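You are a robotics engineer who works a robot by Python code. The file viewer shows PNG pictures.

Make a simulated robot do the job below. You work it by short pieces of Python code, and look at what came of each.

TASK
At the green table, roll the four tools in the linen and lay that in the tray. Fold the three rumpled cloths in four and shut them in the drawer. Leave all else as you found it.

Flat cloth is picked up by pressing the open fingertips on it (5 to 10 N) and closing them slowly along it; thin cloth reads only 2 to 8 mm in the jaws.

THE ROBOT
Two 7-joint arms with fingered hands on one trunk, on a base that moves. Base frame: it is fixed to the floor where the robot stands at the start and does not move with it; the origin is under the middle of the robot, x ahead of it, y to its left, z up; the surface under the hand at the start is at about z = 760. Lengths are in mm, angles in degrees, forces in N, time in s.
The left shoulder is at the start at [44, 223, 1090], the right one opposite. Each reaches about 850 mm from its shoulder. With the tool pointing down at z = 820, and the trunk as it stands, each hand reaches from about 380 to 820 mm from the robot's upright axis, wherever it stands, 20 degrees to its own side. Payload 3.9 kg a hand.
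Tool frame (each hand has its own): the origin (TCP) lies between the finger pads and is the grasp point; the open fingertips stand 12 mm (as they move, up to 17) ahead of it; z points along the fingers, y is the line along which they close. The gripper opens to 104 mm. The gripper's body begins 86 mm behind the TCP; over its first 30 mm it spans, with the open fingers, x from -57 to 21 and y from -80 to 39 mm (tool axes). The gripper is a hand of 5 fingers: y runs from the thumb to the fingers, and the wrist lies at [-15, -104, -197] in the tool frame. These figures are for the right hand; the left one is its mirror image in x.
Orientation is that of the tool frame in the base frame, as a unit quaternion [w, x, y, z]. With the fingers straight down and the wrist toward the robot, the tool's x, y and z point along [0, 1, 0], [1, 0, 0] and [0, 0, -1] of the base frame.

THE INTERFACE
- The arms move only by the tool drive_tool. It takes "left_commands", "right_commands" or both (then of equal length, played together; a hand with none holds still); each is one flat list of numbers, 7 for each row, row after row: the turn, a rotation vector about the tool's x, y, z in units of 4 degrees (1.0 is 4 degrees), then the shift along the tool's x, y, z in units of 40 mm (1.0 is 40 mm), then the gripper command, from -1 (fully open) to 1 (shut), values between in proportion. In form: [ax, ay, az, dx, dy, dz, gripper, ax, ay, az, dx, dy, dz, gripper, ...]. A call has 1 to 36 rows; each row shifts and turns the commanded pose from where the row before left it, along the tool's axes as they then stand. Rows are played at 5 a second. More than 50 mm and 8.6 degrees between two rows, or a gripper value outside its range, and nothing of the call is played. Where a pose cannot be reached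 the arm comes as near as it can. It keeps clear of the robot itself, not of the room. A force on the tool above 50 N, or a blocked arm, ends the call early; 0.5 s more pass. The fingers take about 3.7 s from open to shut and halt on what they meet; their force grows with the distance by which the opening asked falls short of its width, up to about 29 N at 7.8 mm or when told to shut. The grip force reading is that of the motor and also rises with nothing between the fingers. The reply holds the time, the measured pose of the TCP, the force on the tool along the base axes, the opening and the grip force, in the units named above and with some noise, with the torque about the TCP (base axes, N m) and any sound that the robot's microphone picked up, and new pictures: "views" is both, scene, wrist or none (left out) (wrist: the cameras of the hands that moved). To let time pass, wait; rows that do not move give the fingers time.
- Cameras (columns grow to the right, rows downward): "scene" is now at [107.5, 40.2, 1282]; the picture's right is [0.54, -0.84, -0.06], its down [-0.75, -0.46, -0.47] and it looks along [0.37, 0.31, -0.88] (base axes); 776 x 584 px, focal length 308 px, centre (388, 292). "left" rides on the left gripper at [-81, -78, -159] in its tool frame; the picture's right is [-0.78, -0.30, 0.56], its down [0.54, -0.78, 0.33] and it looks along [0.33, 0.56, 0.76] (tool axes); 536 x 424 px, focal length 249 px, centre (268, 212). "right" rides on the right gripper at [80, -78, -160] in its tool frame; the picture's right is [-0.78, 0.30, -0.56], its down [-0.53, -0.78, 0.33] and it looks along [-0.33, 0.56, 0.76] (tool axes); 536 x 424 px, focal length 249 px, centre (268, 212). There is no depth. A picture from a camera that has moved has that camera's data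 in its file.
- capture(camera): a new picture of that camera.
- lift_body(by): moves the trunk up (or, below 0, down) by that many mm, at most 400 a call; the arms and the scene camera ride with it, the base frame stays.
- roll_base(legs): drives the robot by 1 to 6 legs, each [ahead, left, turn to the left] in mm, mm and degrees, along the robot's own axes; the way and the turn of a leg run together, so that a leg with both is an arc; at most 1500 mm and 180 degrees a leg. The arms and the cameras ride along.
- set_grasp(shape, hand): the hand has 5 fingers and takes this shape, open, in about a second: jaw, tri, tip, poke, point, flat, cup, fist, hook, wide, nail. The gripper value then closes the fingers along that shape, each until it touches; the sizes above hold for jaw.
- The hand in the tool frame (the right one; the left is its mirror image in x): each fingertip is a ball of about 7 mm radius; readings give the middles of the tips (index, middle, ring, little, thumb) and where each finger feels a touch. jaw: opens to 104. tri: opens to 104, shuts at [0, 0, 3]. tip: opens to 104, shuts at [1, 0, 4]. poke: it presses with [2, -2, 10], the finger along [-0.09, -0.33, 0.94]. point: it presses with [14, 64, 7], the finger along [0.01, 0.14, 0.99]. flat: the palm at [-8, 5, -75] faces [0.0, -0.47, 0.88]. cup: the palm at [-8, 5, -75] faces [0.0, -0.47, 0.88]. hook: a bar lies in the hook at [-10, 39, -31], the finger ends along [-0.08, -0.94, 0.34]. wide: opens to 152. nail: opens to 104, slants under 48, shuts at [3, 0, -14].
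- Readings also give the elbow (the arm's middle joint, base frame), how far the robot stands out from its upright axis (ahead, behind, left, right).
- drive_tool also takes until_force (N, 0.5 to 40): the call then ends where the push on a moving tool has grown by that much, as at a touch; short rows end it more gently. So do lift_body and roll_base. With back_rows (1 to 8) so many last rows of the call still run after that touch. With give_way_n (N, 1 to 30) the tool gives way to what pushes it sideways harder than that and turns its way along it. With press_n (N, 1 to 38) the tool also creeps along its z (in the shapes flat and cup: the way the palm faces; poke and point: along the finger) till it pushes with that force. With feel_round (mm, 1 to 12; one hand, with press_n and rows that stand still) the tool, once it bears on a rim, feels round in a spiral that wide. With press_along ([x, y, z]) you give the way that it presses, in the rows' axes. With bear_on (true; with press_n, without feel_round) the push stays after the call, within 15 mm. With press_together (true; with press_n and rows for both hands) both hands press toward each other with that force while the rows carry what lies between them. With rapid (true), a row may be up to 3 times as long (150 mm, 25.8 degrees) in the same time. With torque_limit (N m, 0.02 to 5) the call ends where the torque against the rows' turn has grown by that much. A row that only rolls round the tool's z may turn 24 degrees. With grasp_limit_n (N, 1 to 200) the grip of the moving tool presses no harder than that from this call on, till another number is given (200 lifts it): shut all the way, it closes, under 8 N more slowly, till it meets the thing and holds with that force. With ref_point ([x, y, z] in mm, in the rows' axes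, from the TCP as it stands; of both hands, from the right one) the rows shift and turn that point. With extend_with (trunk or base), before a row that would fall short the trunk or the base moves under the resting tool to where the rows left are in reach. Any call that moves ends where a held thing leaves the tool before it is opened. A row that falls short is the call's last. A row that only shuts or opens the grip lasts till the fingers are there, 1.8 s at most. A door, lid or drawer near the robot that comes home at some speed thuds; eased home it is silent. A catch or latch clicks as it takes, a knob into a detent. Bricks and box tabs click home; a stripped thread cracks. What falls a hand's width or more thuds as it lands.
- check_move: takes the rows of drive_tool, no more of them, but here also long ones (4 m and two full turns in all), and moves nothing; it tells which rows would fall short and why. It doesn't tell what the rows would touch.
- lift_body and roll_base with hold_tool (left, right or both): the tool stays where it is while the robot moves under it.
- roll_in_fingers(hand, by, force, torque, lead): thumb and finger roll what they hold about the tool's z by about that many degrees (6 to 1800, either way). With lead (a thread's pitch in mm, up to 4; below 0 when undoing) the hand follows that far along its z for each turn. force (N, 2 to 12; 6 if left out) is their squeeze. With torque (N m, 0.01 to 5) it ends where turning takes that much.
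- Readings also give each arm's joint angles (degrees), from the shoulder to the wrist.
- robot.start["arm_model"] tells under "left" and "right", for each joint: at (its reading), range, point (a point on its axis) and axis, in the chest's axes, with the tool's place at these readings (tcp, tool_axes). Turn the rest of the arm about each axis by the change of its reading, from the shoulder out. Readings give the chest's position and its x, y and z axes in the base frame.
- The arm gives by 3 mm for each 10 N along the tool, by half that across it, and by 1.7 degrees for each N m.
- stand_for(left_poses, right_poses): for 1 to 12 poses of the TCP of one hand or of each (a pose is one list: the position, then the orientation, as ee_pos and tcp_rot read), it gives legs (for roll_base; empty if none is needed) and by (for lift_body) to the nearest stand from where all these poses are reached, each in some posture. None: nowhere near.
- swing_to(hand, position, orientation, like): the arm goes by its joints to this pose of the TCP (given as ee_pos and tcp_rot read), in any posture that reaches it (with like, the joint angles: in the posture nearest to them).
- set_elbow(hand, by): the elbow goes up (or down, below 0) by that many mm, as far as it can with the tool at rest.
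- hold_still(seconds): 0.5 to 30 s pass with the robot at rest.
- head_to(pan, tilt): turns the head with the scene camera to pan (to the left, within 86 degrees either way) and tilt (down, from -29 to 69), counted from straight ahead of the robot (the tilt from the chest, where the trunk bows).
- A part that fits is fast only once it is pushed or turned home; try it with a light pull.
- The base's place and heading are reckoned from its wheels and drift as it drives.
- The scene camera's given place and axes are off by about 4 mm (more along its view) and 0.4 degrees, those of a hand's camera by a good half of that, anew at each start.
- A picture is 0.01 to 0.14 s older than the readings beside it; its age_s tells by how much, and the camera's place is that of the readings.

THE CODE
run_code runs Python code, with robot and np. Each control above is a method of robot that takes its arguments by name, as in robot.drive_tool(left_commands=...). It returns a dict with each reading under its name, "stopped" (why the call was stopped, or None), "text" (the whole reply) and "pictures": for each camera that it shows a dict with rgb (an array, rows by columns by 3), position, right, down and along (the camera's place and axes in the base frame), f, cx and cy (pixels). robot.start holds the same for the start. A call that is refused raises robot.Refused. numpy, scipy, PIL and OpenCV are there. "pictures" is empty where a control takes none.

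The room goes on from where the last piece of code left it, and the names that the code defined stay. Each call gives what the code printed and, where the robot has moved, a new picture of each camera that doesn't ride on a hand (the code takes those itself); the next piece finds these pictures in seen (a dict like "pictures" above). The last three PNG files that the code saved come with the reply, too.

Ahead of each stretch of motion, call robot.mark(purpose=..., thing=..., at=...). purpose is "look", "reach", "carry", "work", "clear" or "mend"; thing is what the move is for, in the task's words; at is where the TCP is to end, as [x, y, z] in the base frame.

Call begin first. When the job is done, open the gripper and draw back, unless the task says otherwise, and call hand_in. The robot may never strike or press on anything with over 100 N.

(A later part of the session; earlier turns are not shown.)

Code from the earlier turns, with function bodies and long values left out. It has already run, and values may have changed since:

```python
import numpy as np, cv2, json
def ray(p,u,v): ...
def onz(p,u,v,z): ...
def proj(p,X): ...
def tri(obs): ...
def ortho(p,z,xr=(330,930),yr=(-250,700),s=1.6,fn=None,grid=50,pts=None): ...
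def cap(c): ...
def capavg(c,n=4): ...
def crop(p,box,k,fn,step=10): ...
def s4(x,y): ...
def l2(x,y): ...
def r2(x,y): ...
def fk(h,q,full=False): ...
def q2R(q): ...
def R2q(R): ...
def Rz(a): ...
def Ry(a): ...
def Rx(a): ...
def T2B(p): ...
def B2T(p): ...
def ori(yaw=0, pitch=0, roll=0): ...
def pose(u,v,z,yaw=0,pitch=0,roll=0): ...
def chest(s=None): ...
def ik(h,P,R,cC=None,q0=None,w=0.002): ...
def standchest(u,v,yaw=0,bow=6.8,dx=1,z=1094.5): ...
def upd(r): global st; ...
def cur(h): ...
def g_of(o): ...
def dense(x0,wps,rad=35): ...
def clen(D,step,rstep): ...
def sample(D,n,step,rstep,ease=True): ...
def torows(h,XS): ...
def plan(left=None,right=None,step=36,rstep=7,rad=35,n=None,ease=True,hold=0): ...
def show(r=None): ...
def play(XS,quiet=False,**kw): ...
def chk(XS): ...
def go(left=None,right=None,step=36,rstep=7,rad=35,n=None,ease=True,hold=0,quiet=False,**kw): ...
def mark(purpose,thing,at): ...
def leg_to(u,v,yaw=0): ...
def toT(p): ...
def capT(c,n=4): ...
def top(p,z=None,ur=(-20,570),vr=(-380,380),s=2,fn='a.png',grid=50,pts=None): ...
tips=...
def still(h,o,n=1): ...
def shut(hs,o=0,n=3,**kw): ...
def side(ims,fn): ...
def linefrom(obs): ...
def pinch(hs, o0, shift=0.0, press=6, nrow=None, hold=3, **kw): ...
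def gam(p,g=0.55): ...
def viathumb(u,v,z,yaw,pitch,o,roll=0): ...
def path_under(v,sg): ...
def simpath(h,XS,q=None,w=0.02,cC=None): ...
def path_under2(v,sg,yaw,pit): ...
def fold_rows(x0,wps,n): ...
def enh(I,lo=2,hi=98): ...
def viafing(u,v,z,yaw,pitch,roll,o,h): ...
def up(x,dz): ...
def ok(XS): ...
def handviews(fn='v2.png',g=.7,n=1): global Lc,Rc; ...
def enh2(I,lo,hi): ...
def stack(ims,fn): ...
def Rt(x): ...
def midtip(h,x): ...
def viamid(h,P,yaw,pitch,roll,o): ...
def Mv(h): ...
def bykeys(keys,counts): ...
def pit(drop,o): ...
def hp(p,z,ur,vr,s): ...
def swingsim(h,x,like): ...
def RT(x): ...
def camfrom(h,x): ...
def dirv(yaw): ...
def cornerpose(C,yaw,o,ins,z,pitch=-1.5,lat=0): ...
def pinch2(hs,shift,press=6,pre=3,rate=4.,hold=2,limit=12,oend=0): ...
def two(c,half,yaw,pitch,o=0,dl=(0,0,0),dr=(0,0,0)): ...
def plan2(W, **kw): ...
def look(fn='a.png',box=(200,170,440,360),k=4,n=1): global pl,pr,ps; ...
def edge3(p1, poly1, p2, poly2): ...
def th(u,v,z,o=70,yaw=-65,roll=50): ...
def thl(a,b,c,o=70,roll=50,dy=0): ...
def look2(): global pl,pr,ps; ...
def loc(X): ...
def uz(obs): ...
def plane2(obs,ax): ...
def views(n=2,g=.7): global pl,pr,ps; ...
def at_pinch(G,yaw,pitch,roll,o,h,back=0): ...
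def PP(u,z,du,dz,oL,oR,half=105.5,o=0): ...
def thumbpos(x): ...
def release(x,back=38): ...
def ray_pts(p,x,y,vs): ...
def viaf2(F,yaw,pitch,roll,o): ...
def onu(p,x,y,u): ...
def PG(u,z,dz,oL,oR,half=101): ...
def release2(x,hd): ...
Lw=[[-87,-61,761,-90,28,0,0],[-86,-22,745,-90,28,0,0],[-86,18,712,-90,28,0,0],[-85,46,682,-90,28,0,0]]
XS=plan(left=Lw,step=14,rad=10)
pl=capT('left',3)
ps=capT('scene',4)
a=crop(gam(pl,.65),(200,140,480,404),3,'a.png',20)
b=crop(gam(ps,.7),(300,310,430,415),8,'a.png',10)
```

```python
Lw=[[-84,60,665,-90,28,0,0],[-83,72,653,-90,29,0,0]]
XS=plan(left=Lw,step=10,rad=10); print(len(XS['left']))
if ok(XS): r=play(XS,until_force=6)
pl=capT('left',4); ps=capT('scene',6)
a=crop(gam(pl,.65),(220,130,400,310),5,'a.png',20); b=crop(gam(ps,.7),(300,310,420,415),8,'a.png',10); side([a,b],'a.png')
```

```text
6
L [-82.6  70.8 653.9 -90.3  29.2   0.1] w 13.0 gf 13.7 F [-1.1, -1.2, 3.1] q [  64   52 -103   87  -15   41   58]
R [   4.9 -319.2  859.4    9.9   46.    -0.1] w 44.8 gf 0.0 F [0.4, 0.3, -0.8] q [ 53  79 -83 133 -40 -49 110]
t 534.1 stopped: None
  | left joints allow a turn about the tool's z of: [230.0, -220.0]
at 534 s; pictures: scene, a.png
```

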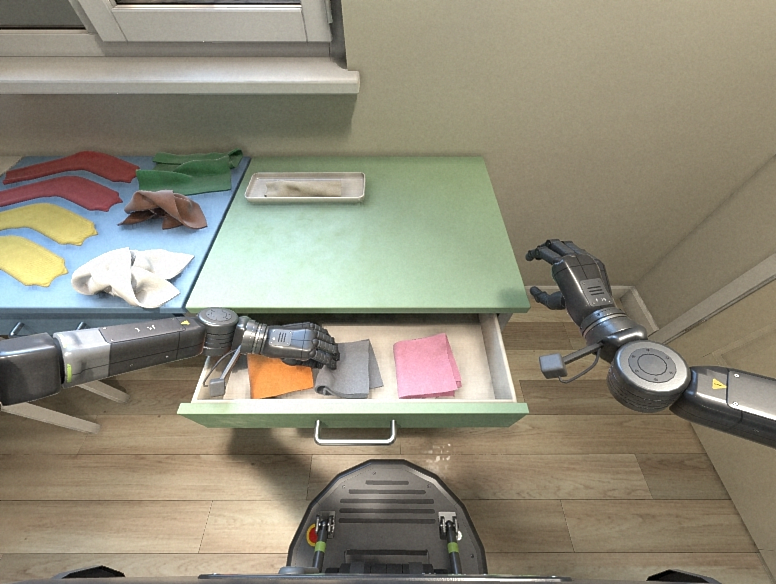

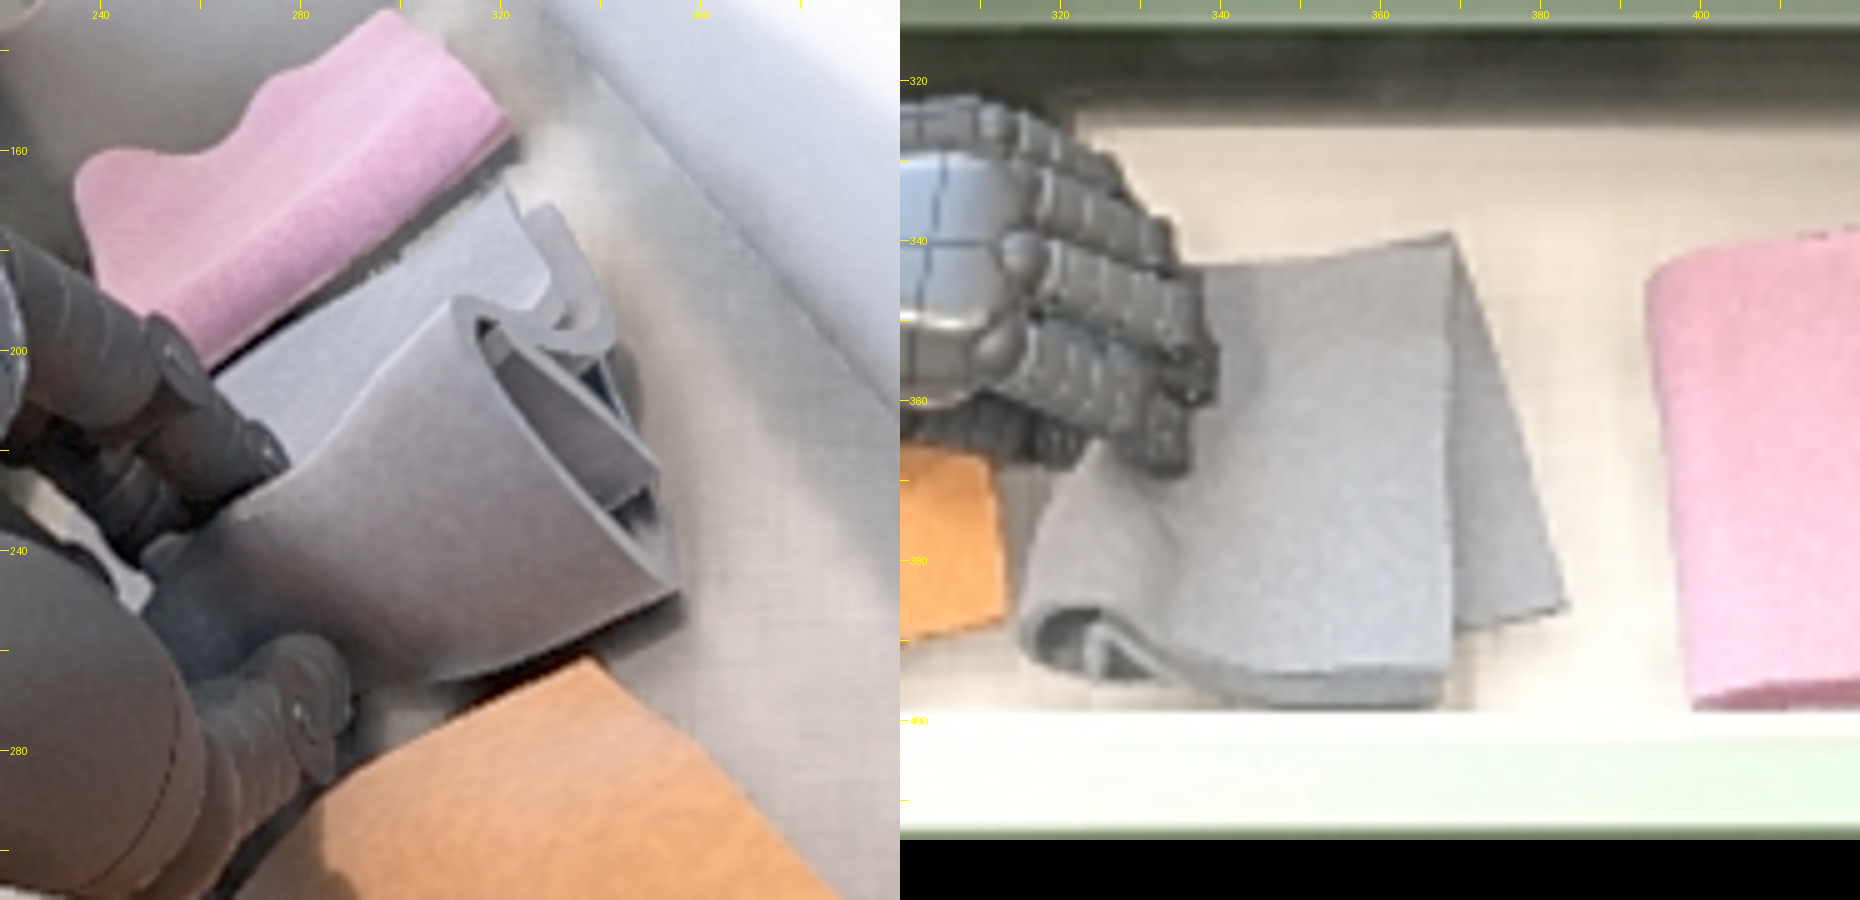

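```python
mark('clear','grey cloth',[-83,60,720])
W=[[-83,73,657,-90,28,0,16],[-83,75,661,-90,27,0,22],[-83,78,665,-90,26,0,28],[-83,80,670,-90,25,0,34],[-83,81,679,-90,24,0,40],[-83,78,696,-90,22,0,44],[-85,68,714,-88,19,0,44],[-87,56,724,-86,17,0,44]]
XS={'left':np.array(W,float)}
if ok(XS): r=play(XS)
pl=capT('left',5); ps=capT('scene',6)
a=top(gam(ps,.7),640,(-190,20),(-90,120),4,'a.png',20); b=top(gam(pl,.6),640,(-190,20),(-90,120),4,'a.png',20); side([a,b],'a.png')
crop(gam(pl,.6),(230,160,450,380),5,'b.png',10)
```

```text
L [-86.9  55.8 723.4 -85.7  17.   -0.1] w 42.9 gf 0.1 F [-0.6, -0.3, -0.4] q [  90   55 -122  109  -31   21   89]
R [   5.2 -319.1  859.2    9.9   46.    -0.1] w 44.8 gf 0.2 F [0.5, 0.3, -0.8] q [ 53  79 -83 133 -40 -49 110]
t 536.2 stopped: None
  | left joints allow a turn about the tool's z of: [260.0, -180.0]
at 536 s; pictures: scene, a.png, b.png
```

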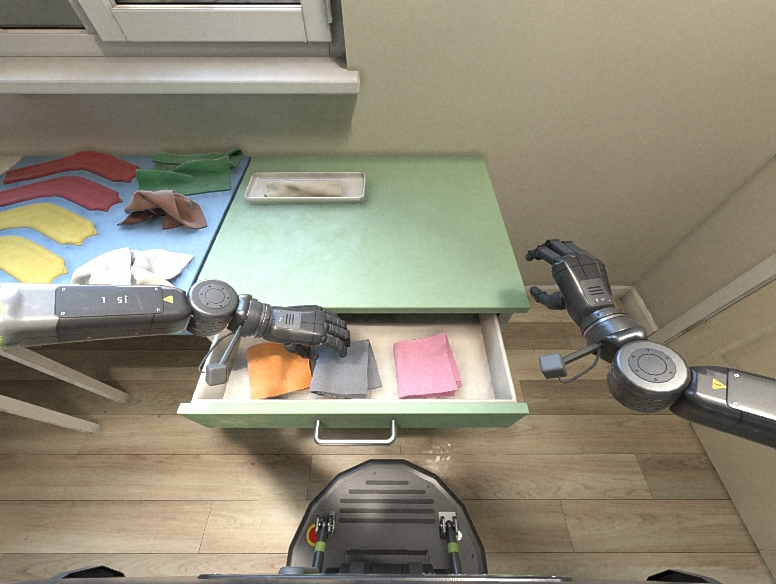

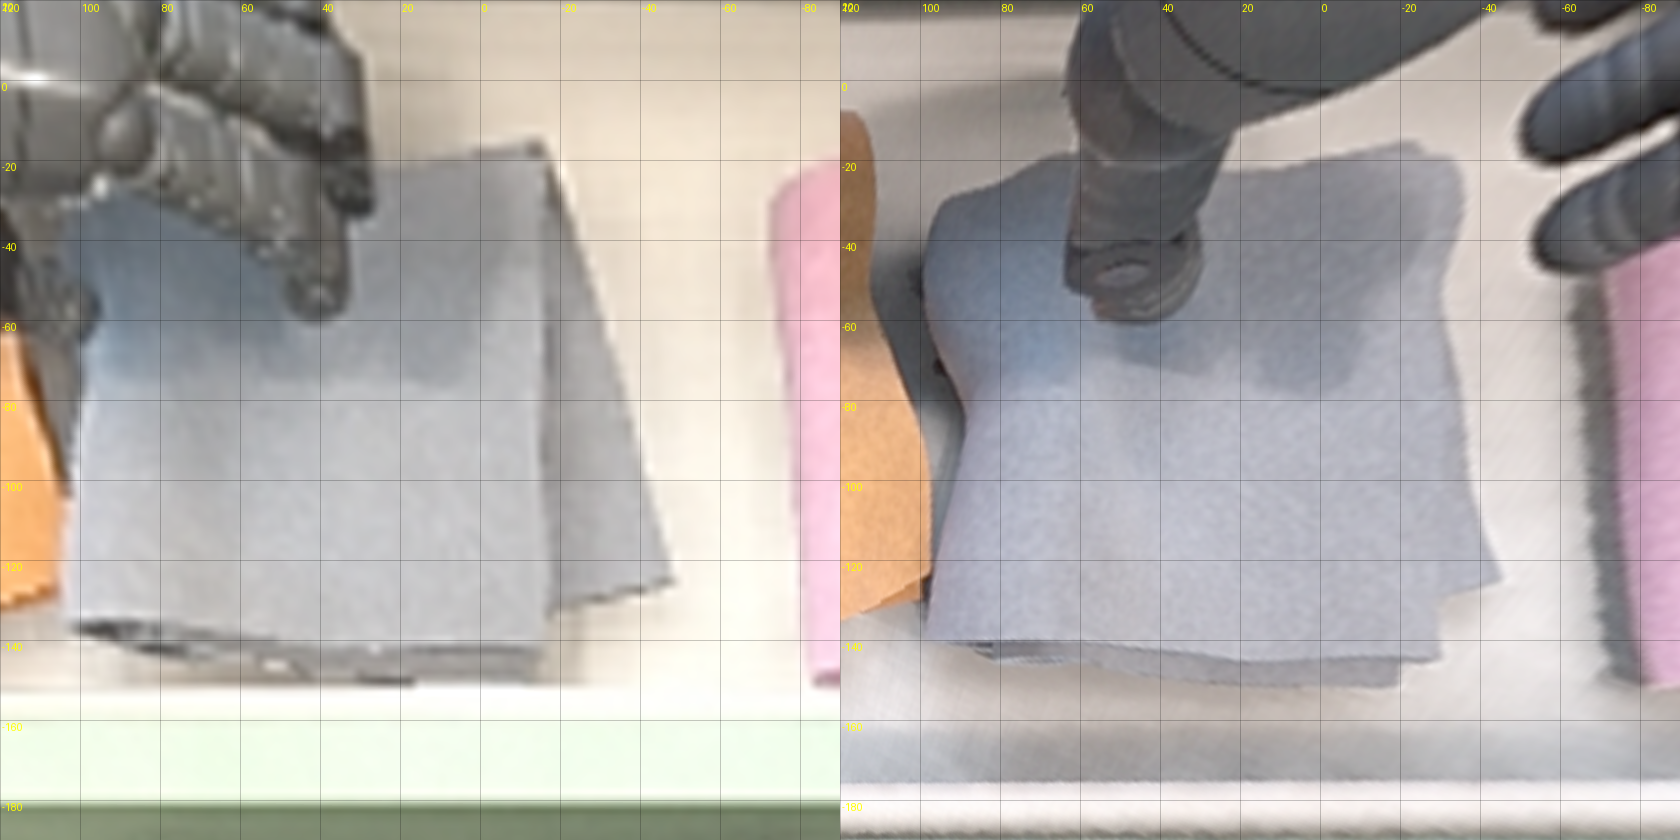

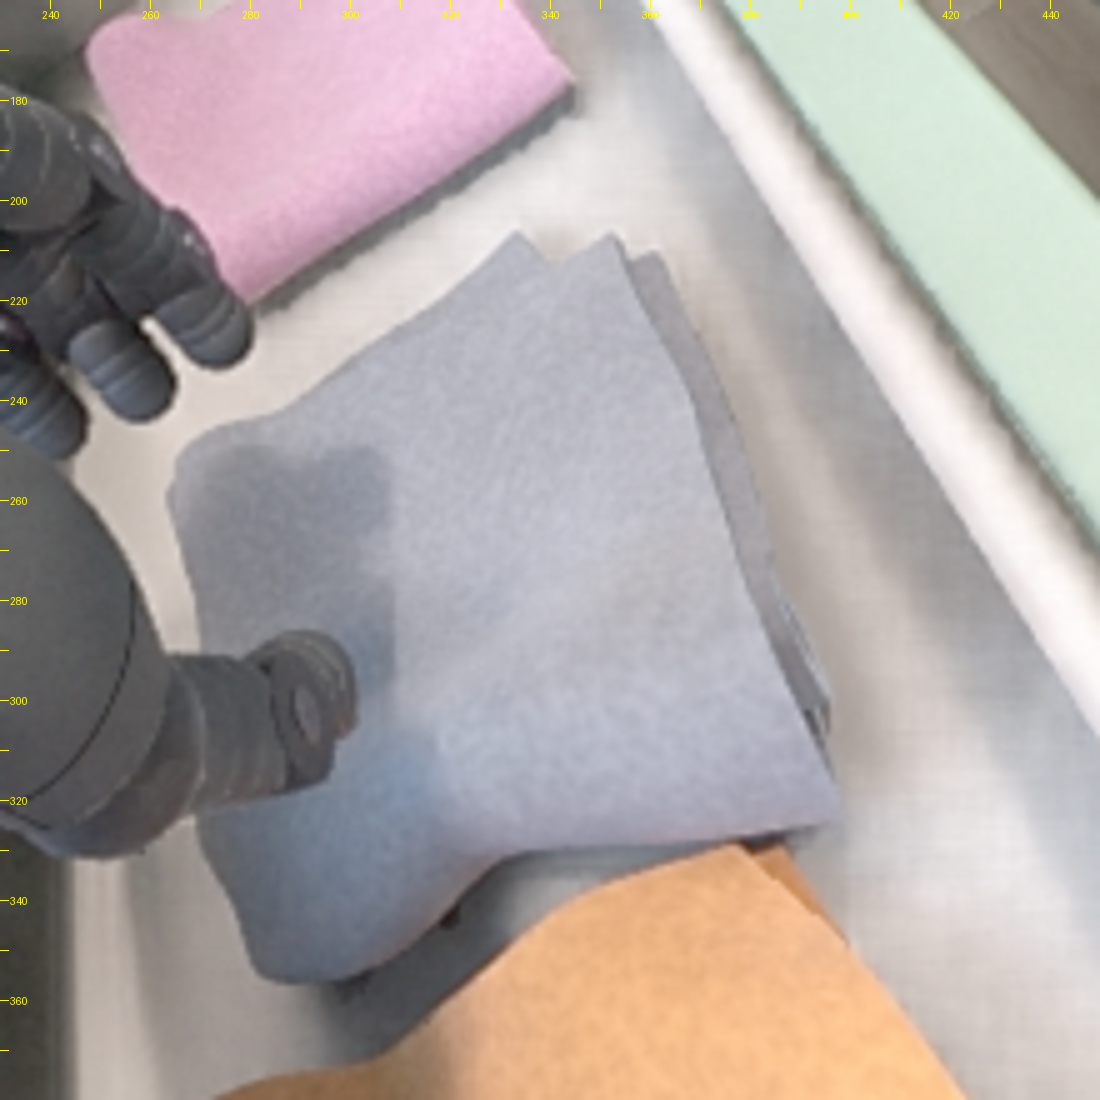

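```python
T0=np.array([-119.5,-38.5]); T1=T0+np.array([-11,16.])
mark('mend','grey cloth',viathumb(T1[0],T1[1],644,-98,22,54))
XS=plan(left=[viathumb(-112,-25,690,-95,21,52),viathumb(T0[0],T0[1],649,-98,22,54)],step=18,rstep=5,rad=20)
if ok(XS): r=play(XS,quiet=True)
print(tips('left').round(1))
pl=capT('left',2); ps=capT('scene',3)
a=top(gam(ps,.7),640,(-190,20),(-90,120),4,'a.png',20); b=crop(gam(pl,.6),(230,200,430,410),4,'a.png',20); side([a,b],'a.png')
```

```text
[[-134.3 -100.1  671.3]
 [-117.  -102.9  672. ]
 [ -99.9 -103.4  675.5]
 [ -86.  -103.   687.8]
 [-119.7  -37.9  647.8]]
at 539 s; pictures: scene, a.png
```

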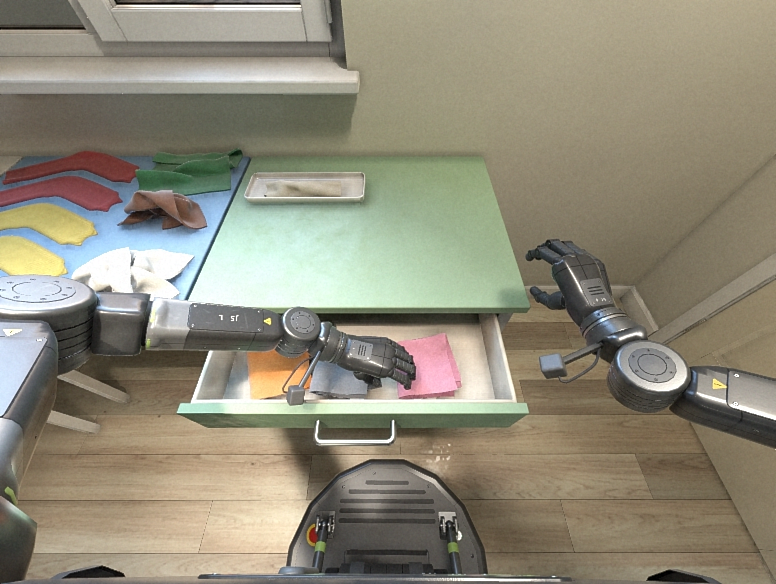

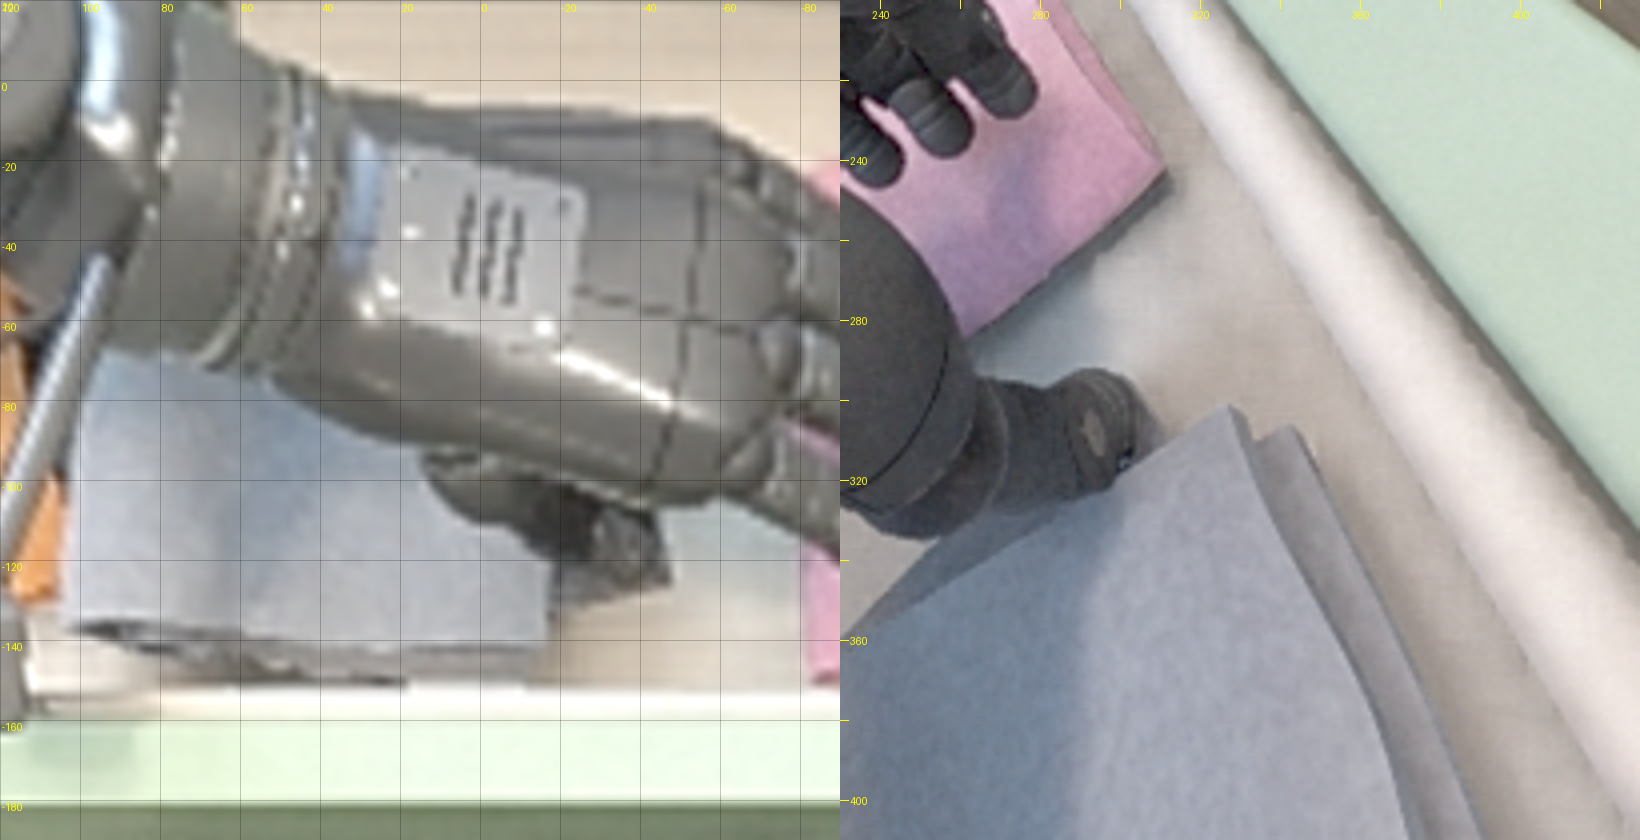

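```python
X=[viathumb(T0[0],T0[1],645.5,-98,22,54)]*3+[viathumb(T0[0]-10*t,T0[1]+15*t,645.5,-98,22,54) for t in (.12,.3,.5,.7,.88,1)]
r=play({'left':np.array(X)},press_n=3); print(tips('left').round(1))
pl=capT('left',2); ps=capT('scene',3)
a=top(gam(ps,.7),640,(-190,20),(-90,120),4,'a.png',20); b=crop(gam(pl,.6),(230,200,430,410),4,'a.png',20); side([a,b],'a.png')
```

```text
L [-133.7  -57.2  658.6  -98.9   22.     0.6] w 52.1 gf 0.0 F [0.3, -1.5, 6.7] q [  73   37 -114   99  -31   20   79]
R [   4.9 -319.8  859.2    9.9   46.    -0.1] w 44.8 gf 0.0 F [0.4, 0.3, -0.8] q [ 53  79 -83 133 -40 -49 110]
t 541.1 stopped: None
  | left joints allow a turn about the tool's z of: [250.0, -190.0]
[[-144.8  -88.5  666.9]
 [-127.5  -91.5  667.8]
 [-110.5  -92.2  671.5]
 [ -96.8  -92.   684. ]
 [-128.3  -29.8  643.9]]
at 541 s; pictures: scene, a.png
```

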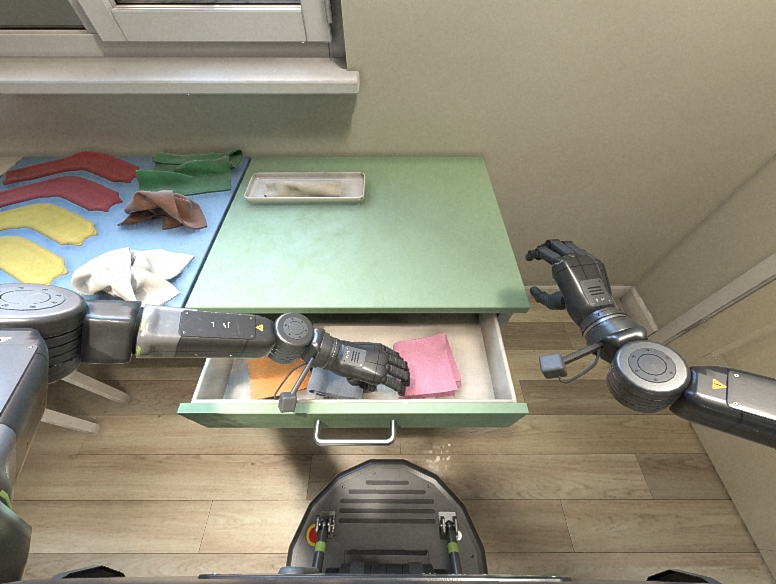

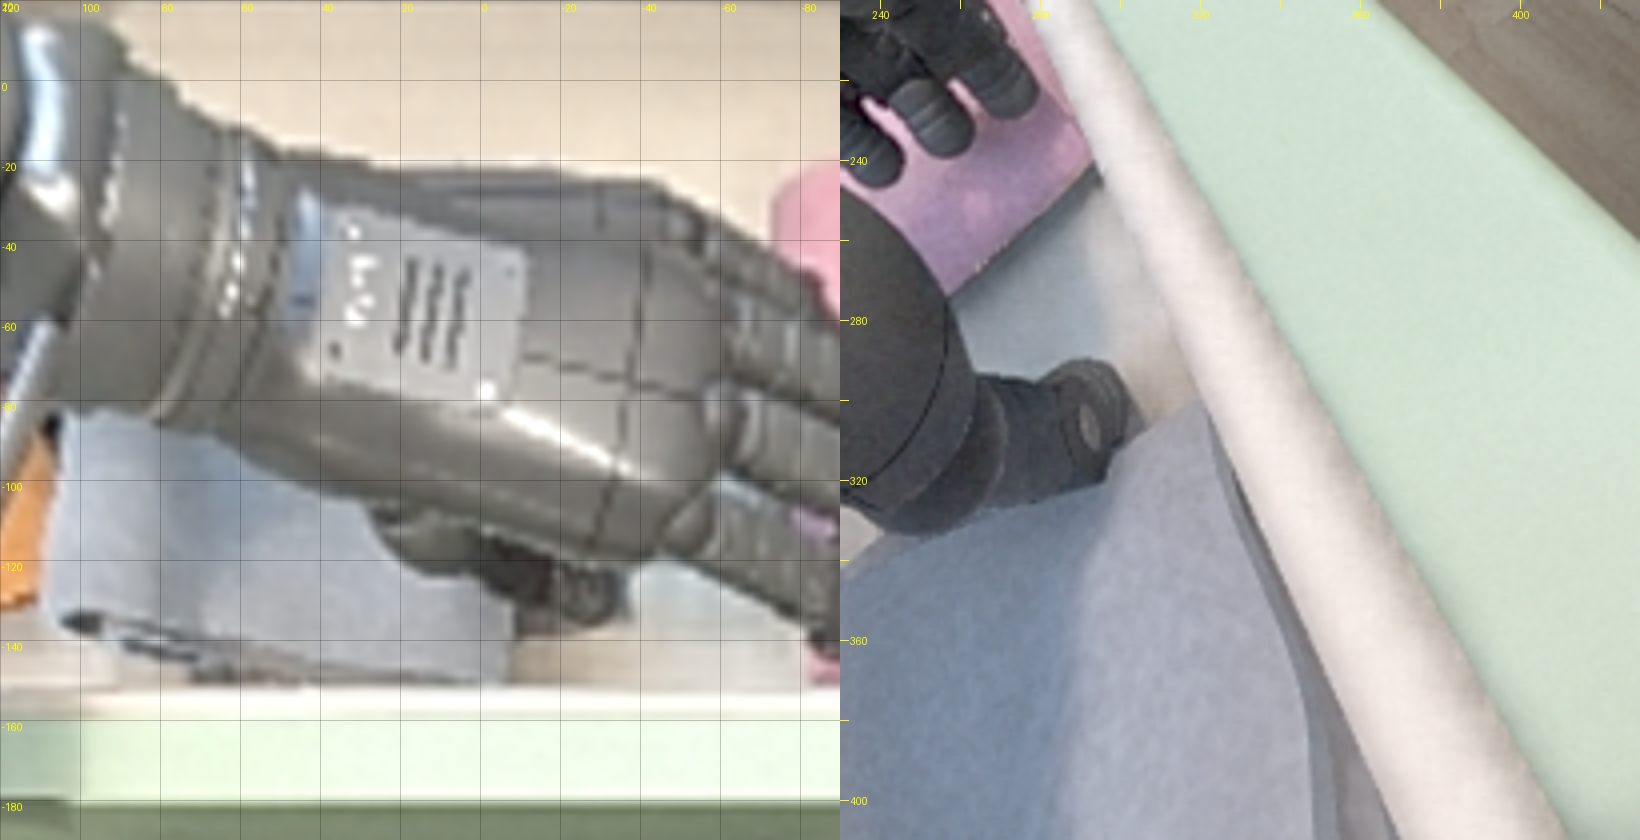

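```python
import inspect
print(cur('left'), cur('right'))
```

```text
[-133.7  -57.2  658.6  -98.9   22.     0.6   54. ] [   4.9 -319.8  859.2    9.9   46.    -0.1   46. ]
at 541 s; pictures: none, as the robot has not moved
```

```python
show()
views(2)
top(gam(ps,.7),640,(-260,120),(-330,330),2,'a.png',20)
print(thumbpos(cur('left')))
print(tips('left'))
```

```text
L [-133.7  -57.2  658.6  -98.9   22.     0.6] w 52.1 gf 0.0 F [0.3, -1.5, 6.7] q [  73   37 -114   99  -31   20   79]
R [   4.9 -319.8  859.2    9.9   46.    -0.1] w 44.8 gf 0.0 F [0.4, 0.3, -0.8] q [ 53  79 -83 133 -40 -49 110]
[-128.9  -26.6  643.1]
[[-144.8  -88.5  666.9]
 [-127.5  -91.5  667.8]
 [-110.5  -92.2  671.5]
 [ -96.8  -92.   684. ]
 [-128.3  -29.8  643.9]]
at 541 s; pictures: b.png, a.png
```

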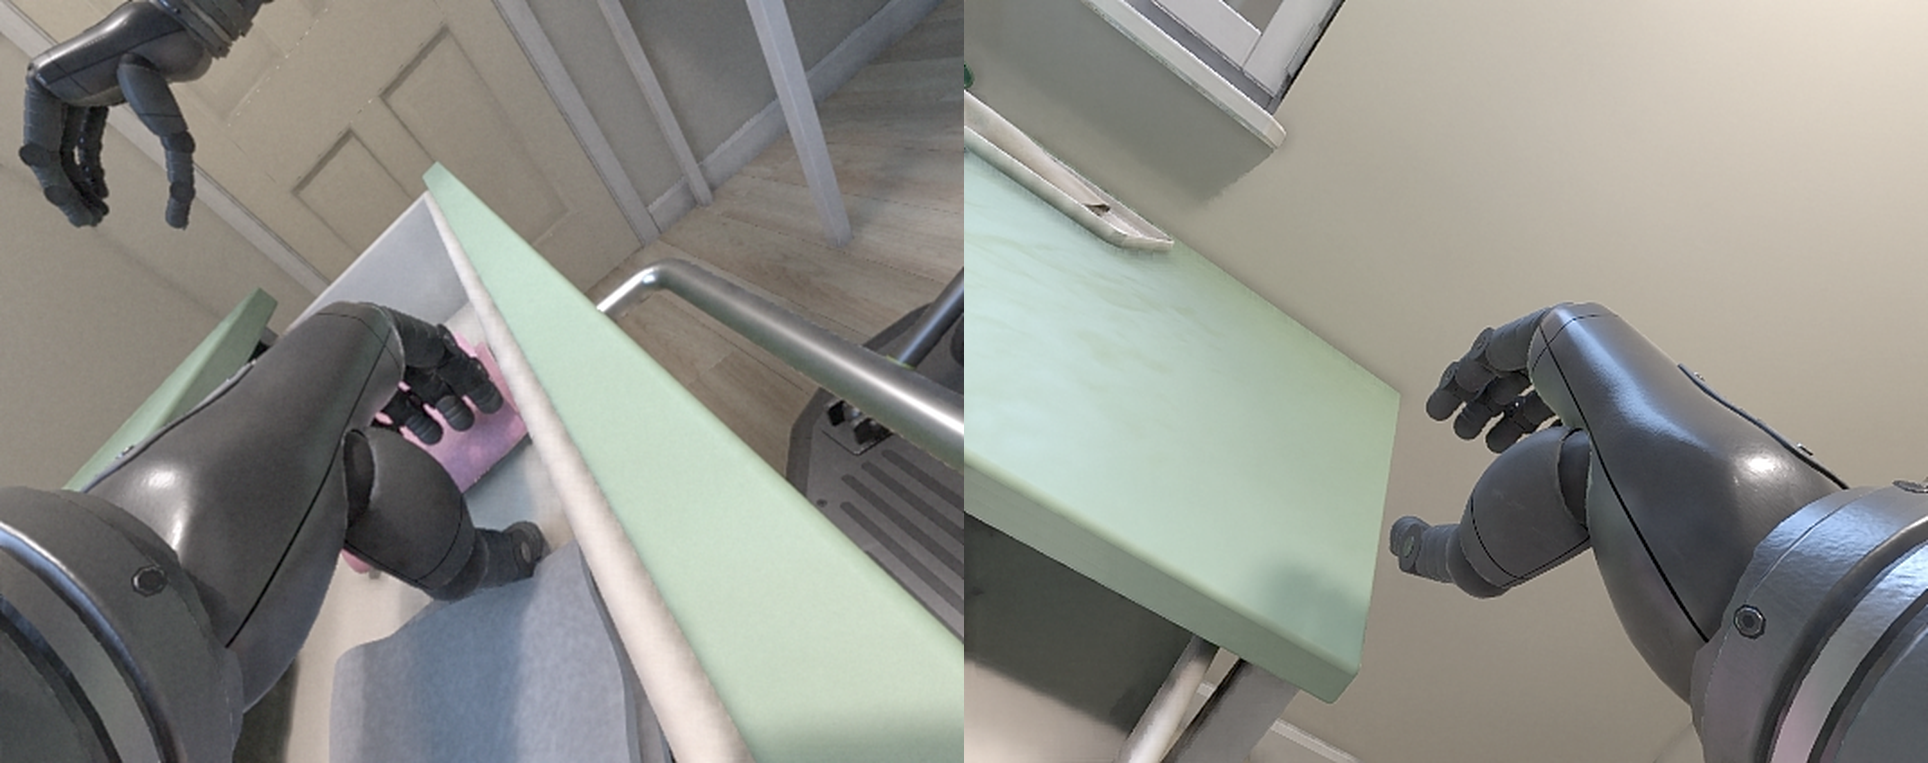

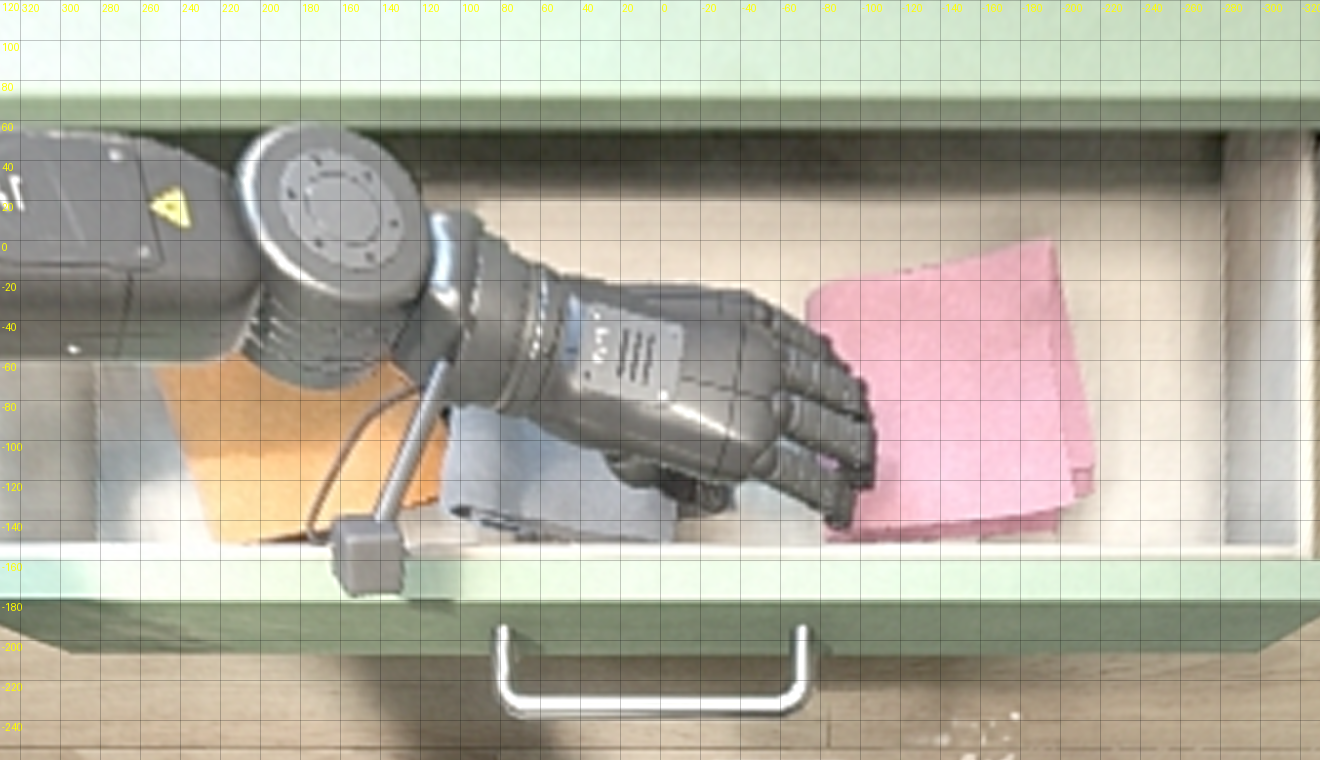

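```python
c=cur('left')
w=[[c[0]+1,c[1]-5,c[2]+14,c[3],c[4],0,54],[c[0]+8,c[1]-5,740,c[3],24,0,54],[-105,30,815,-85,30,0,54],[-80,215,850,-55,38,0,54]]
XS=plan(left=w,step=30,rad=25)
print(len(XS['left']))
chk(XS)
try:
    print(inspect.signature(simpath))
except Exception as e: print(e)
```

```text
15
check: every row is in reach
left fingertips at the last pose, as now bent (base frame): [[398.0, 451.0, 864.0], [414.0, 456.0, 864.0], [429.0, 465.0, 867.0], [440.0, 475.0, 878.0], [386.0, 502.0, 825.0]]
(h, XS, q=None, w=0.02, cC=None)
at 541 s; pictures: scene
```

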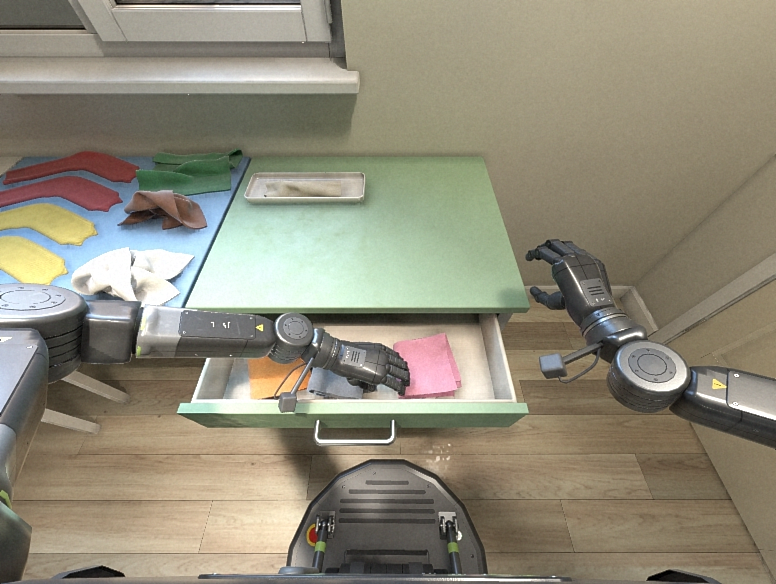

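```python
c=cur('left')
w=[[c[0]+1,c[1]-5,c[2]+14,c[3],c[4],0,54],[c[0]+8,c[1]-5,735,c[3],24,0,54],[-110,0,790,-90,28,0,54]]
mark('clear','grey cloth',w[-1])
go(left=w,step=30,rad=25)
views(3)
top(gam(ps,.7),640,(-190,20),(-260,290),3,'a.png',20)
```

```text
L [-110.3    1.3  788.1  -89.5   28.1   -0.3] w 53.7 gf 0.0 F [-0.7, -0.3, -0.1] q [  86   56 -112  115  -25   23   85]
R [   5.  -319.2  859.4    9.9   46.    -0.1] w 44.8 gf 0.1 F [0.5, 0.2, -0.8] q [ 53  79 -83 133 -40 -49 110]
t 543.2 stopped: None
  | left joints allow a turn about the tool's z of: [260.0, -170.0]
at 543 s; pictures: scene, b.png, a.png
```

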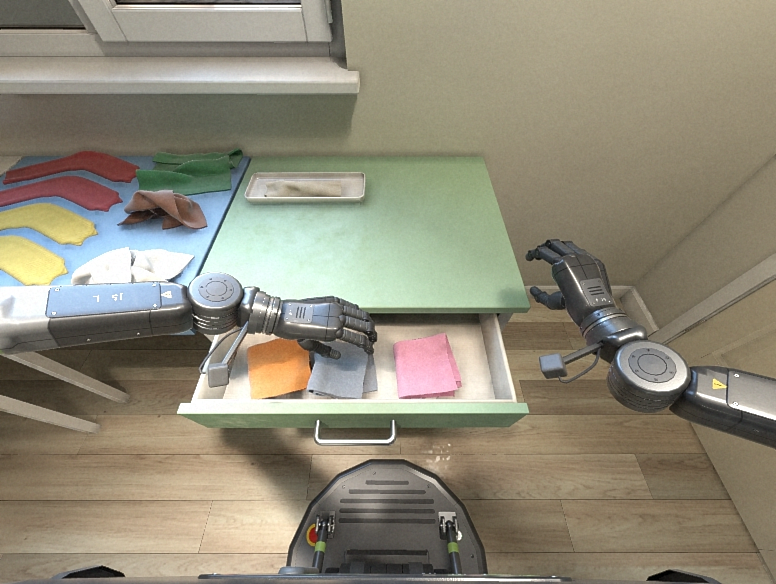

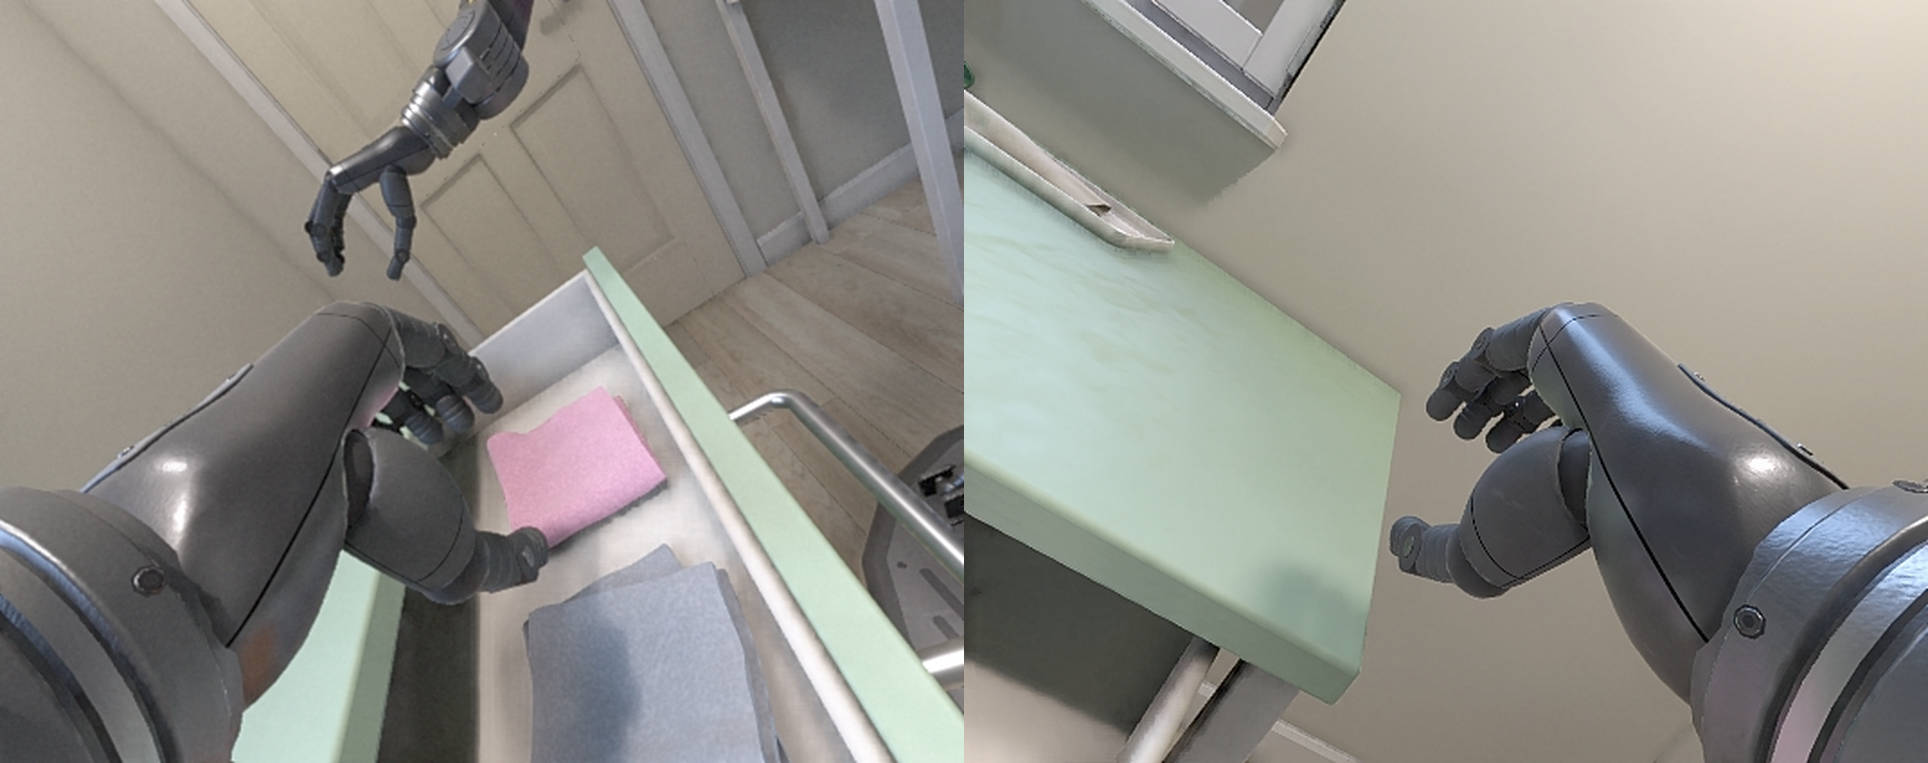

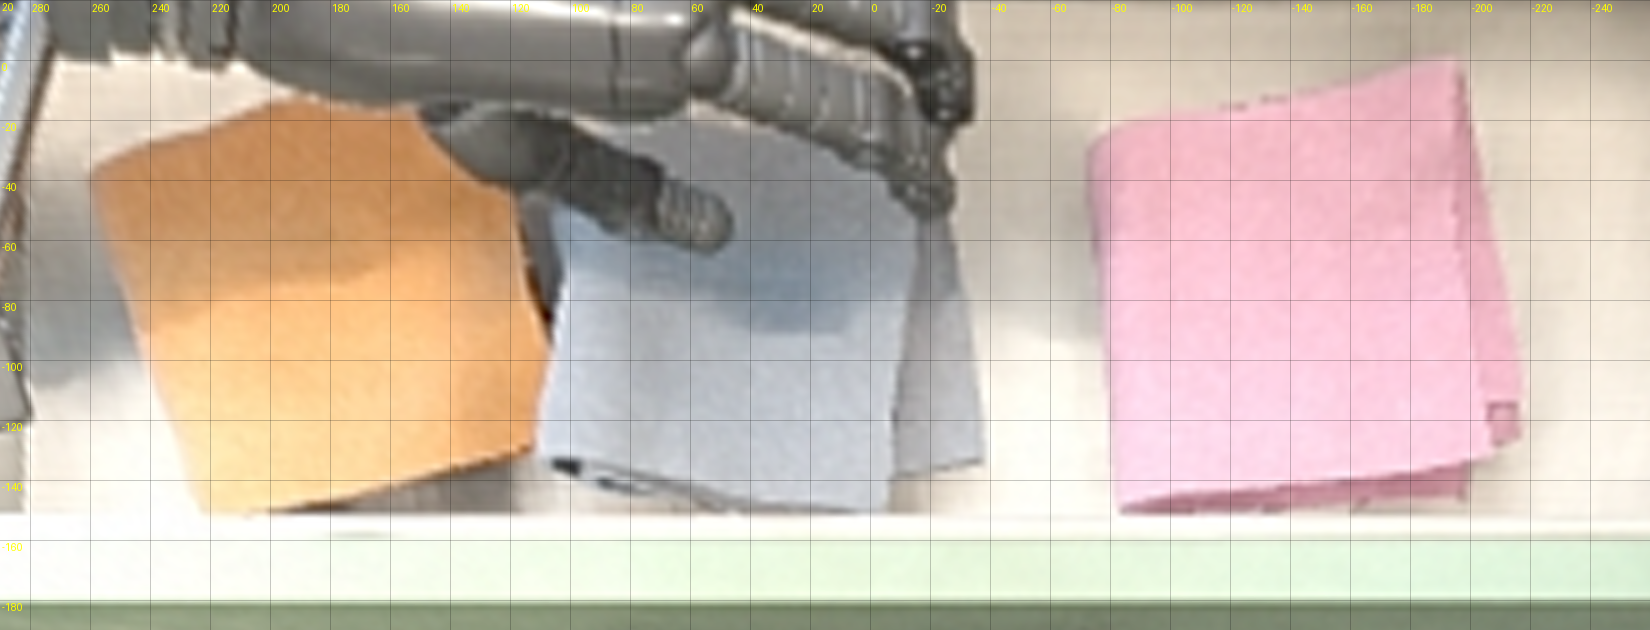

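```python
top(gam(pl,.7),640,(-190,0),(-240,130),4,'a.png',20)
crop(gam(pl,.7),(270,200,460,424),5,'b.png',20)
crop(gam(ps,.7),(235,320,475,410),7,'c.png',20)
```

```text
at 543 s; pictures: a.png, b.png, c.png
```

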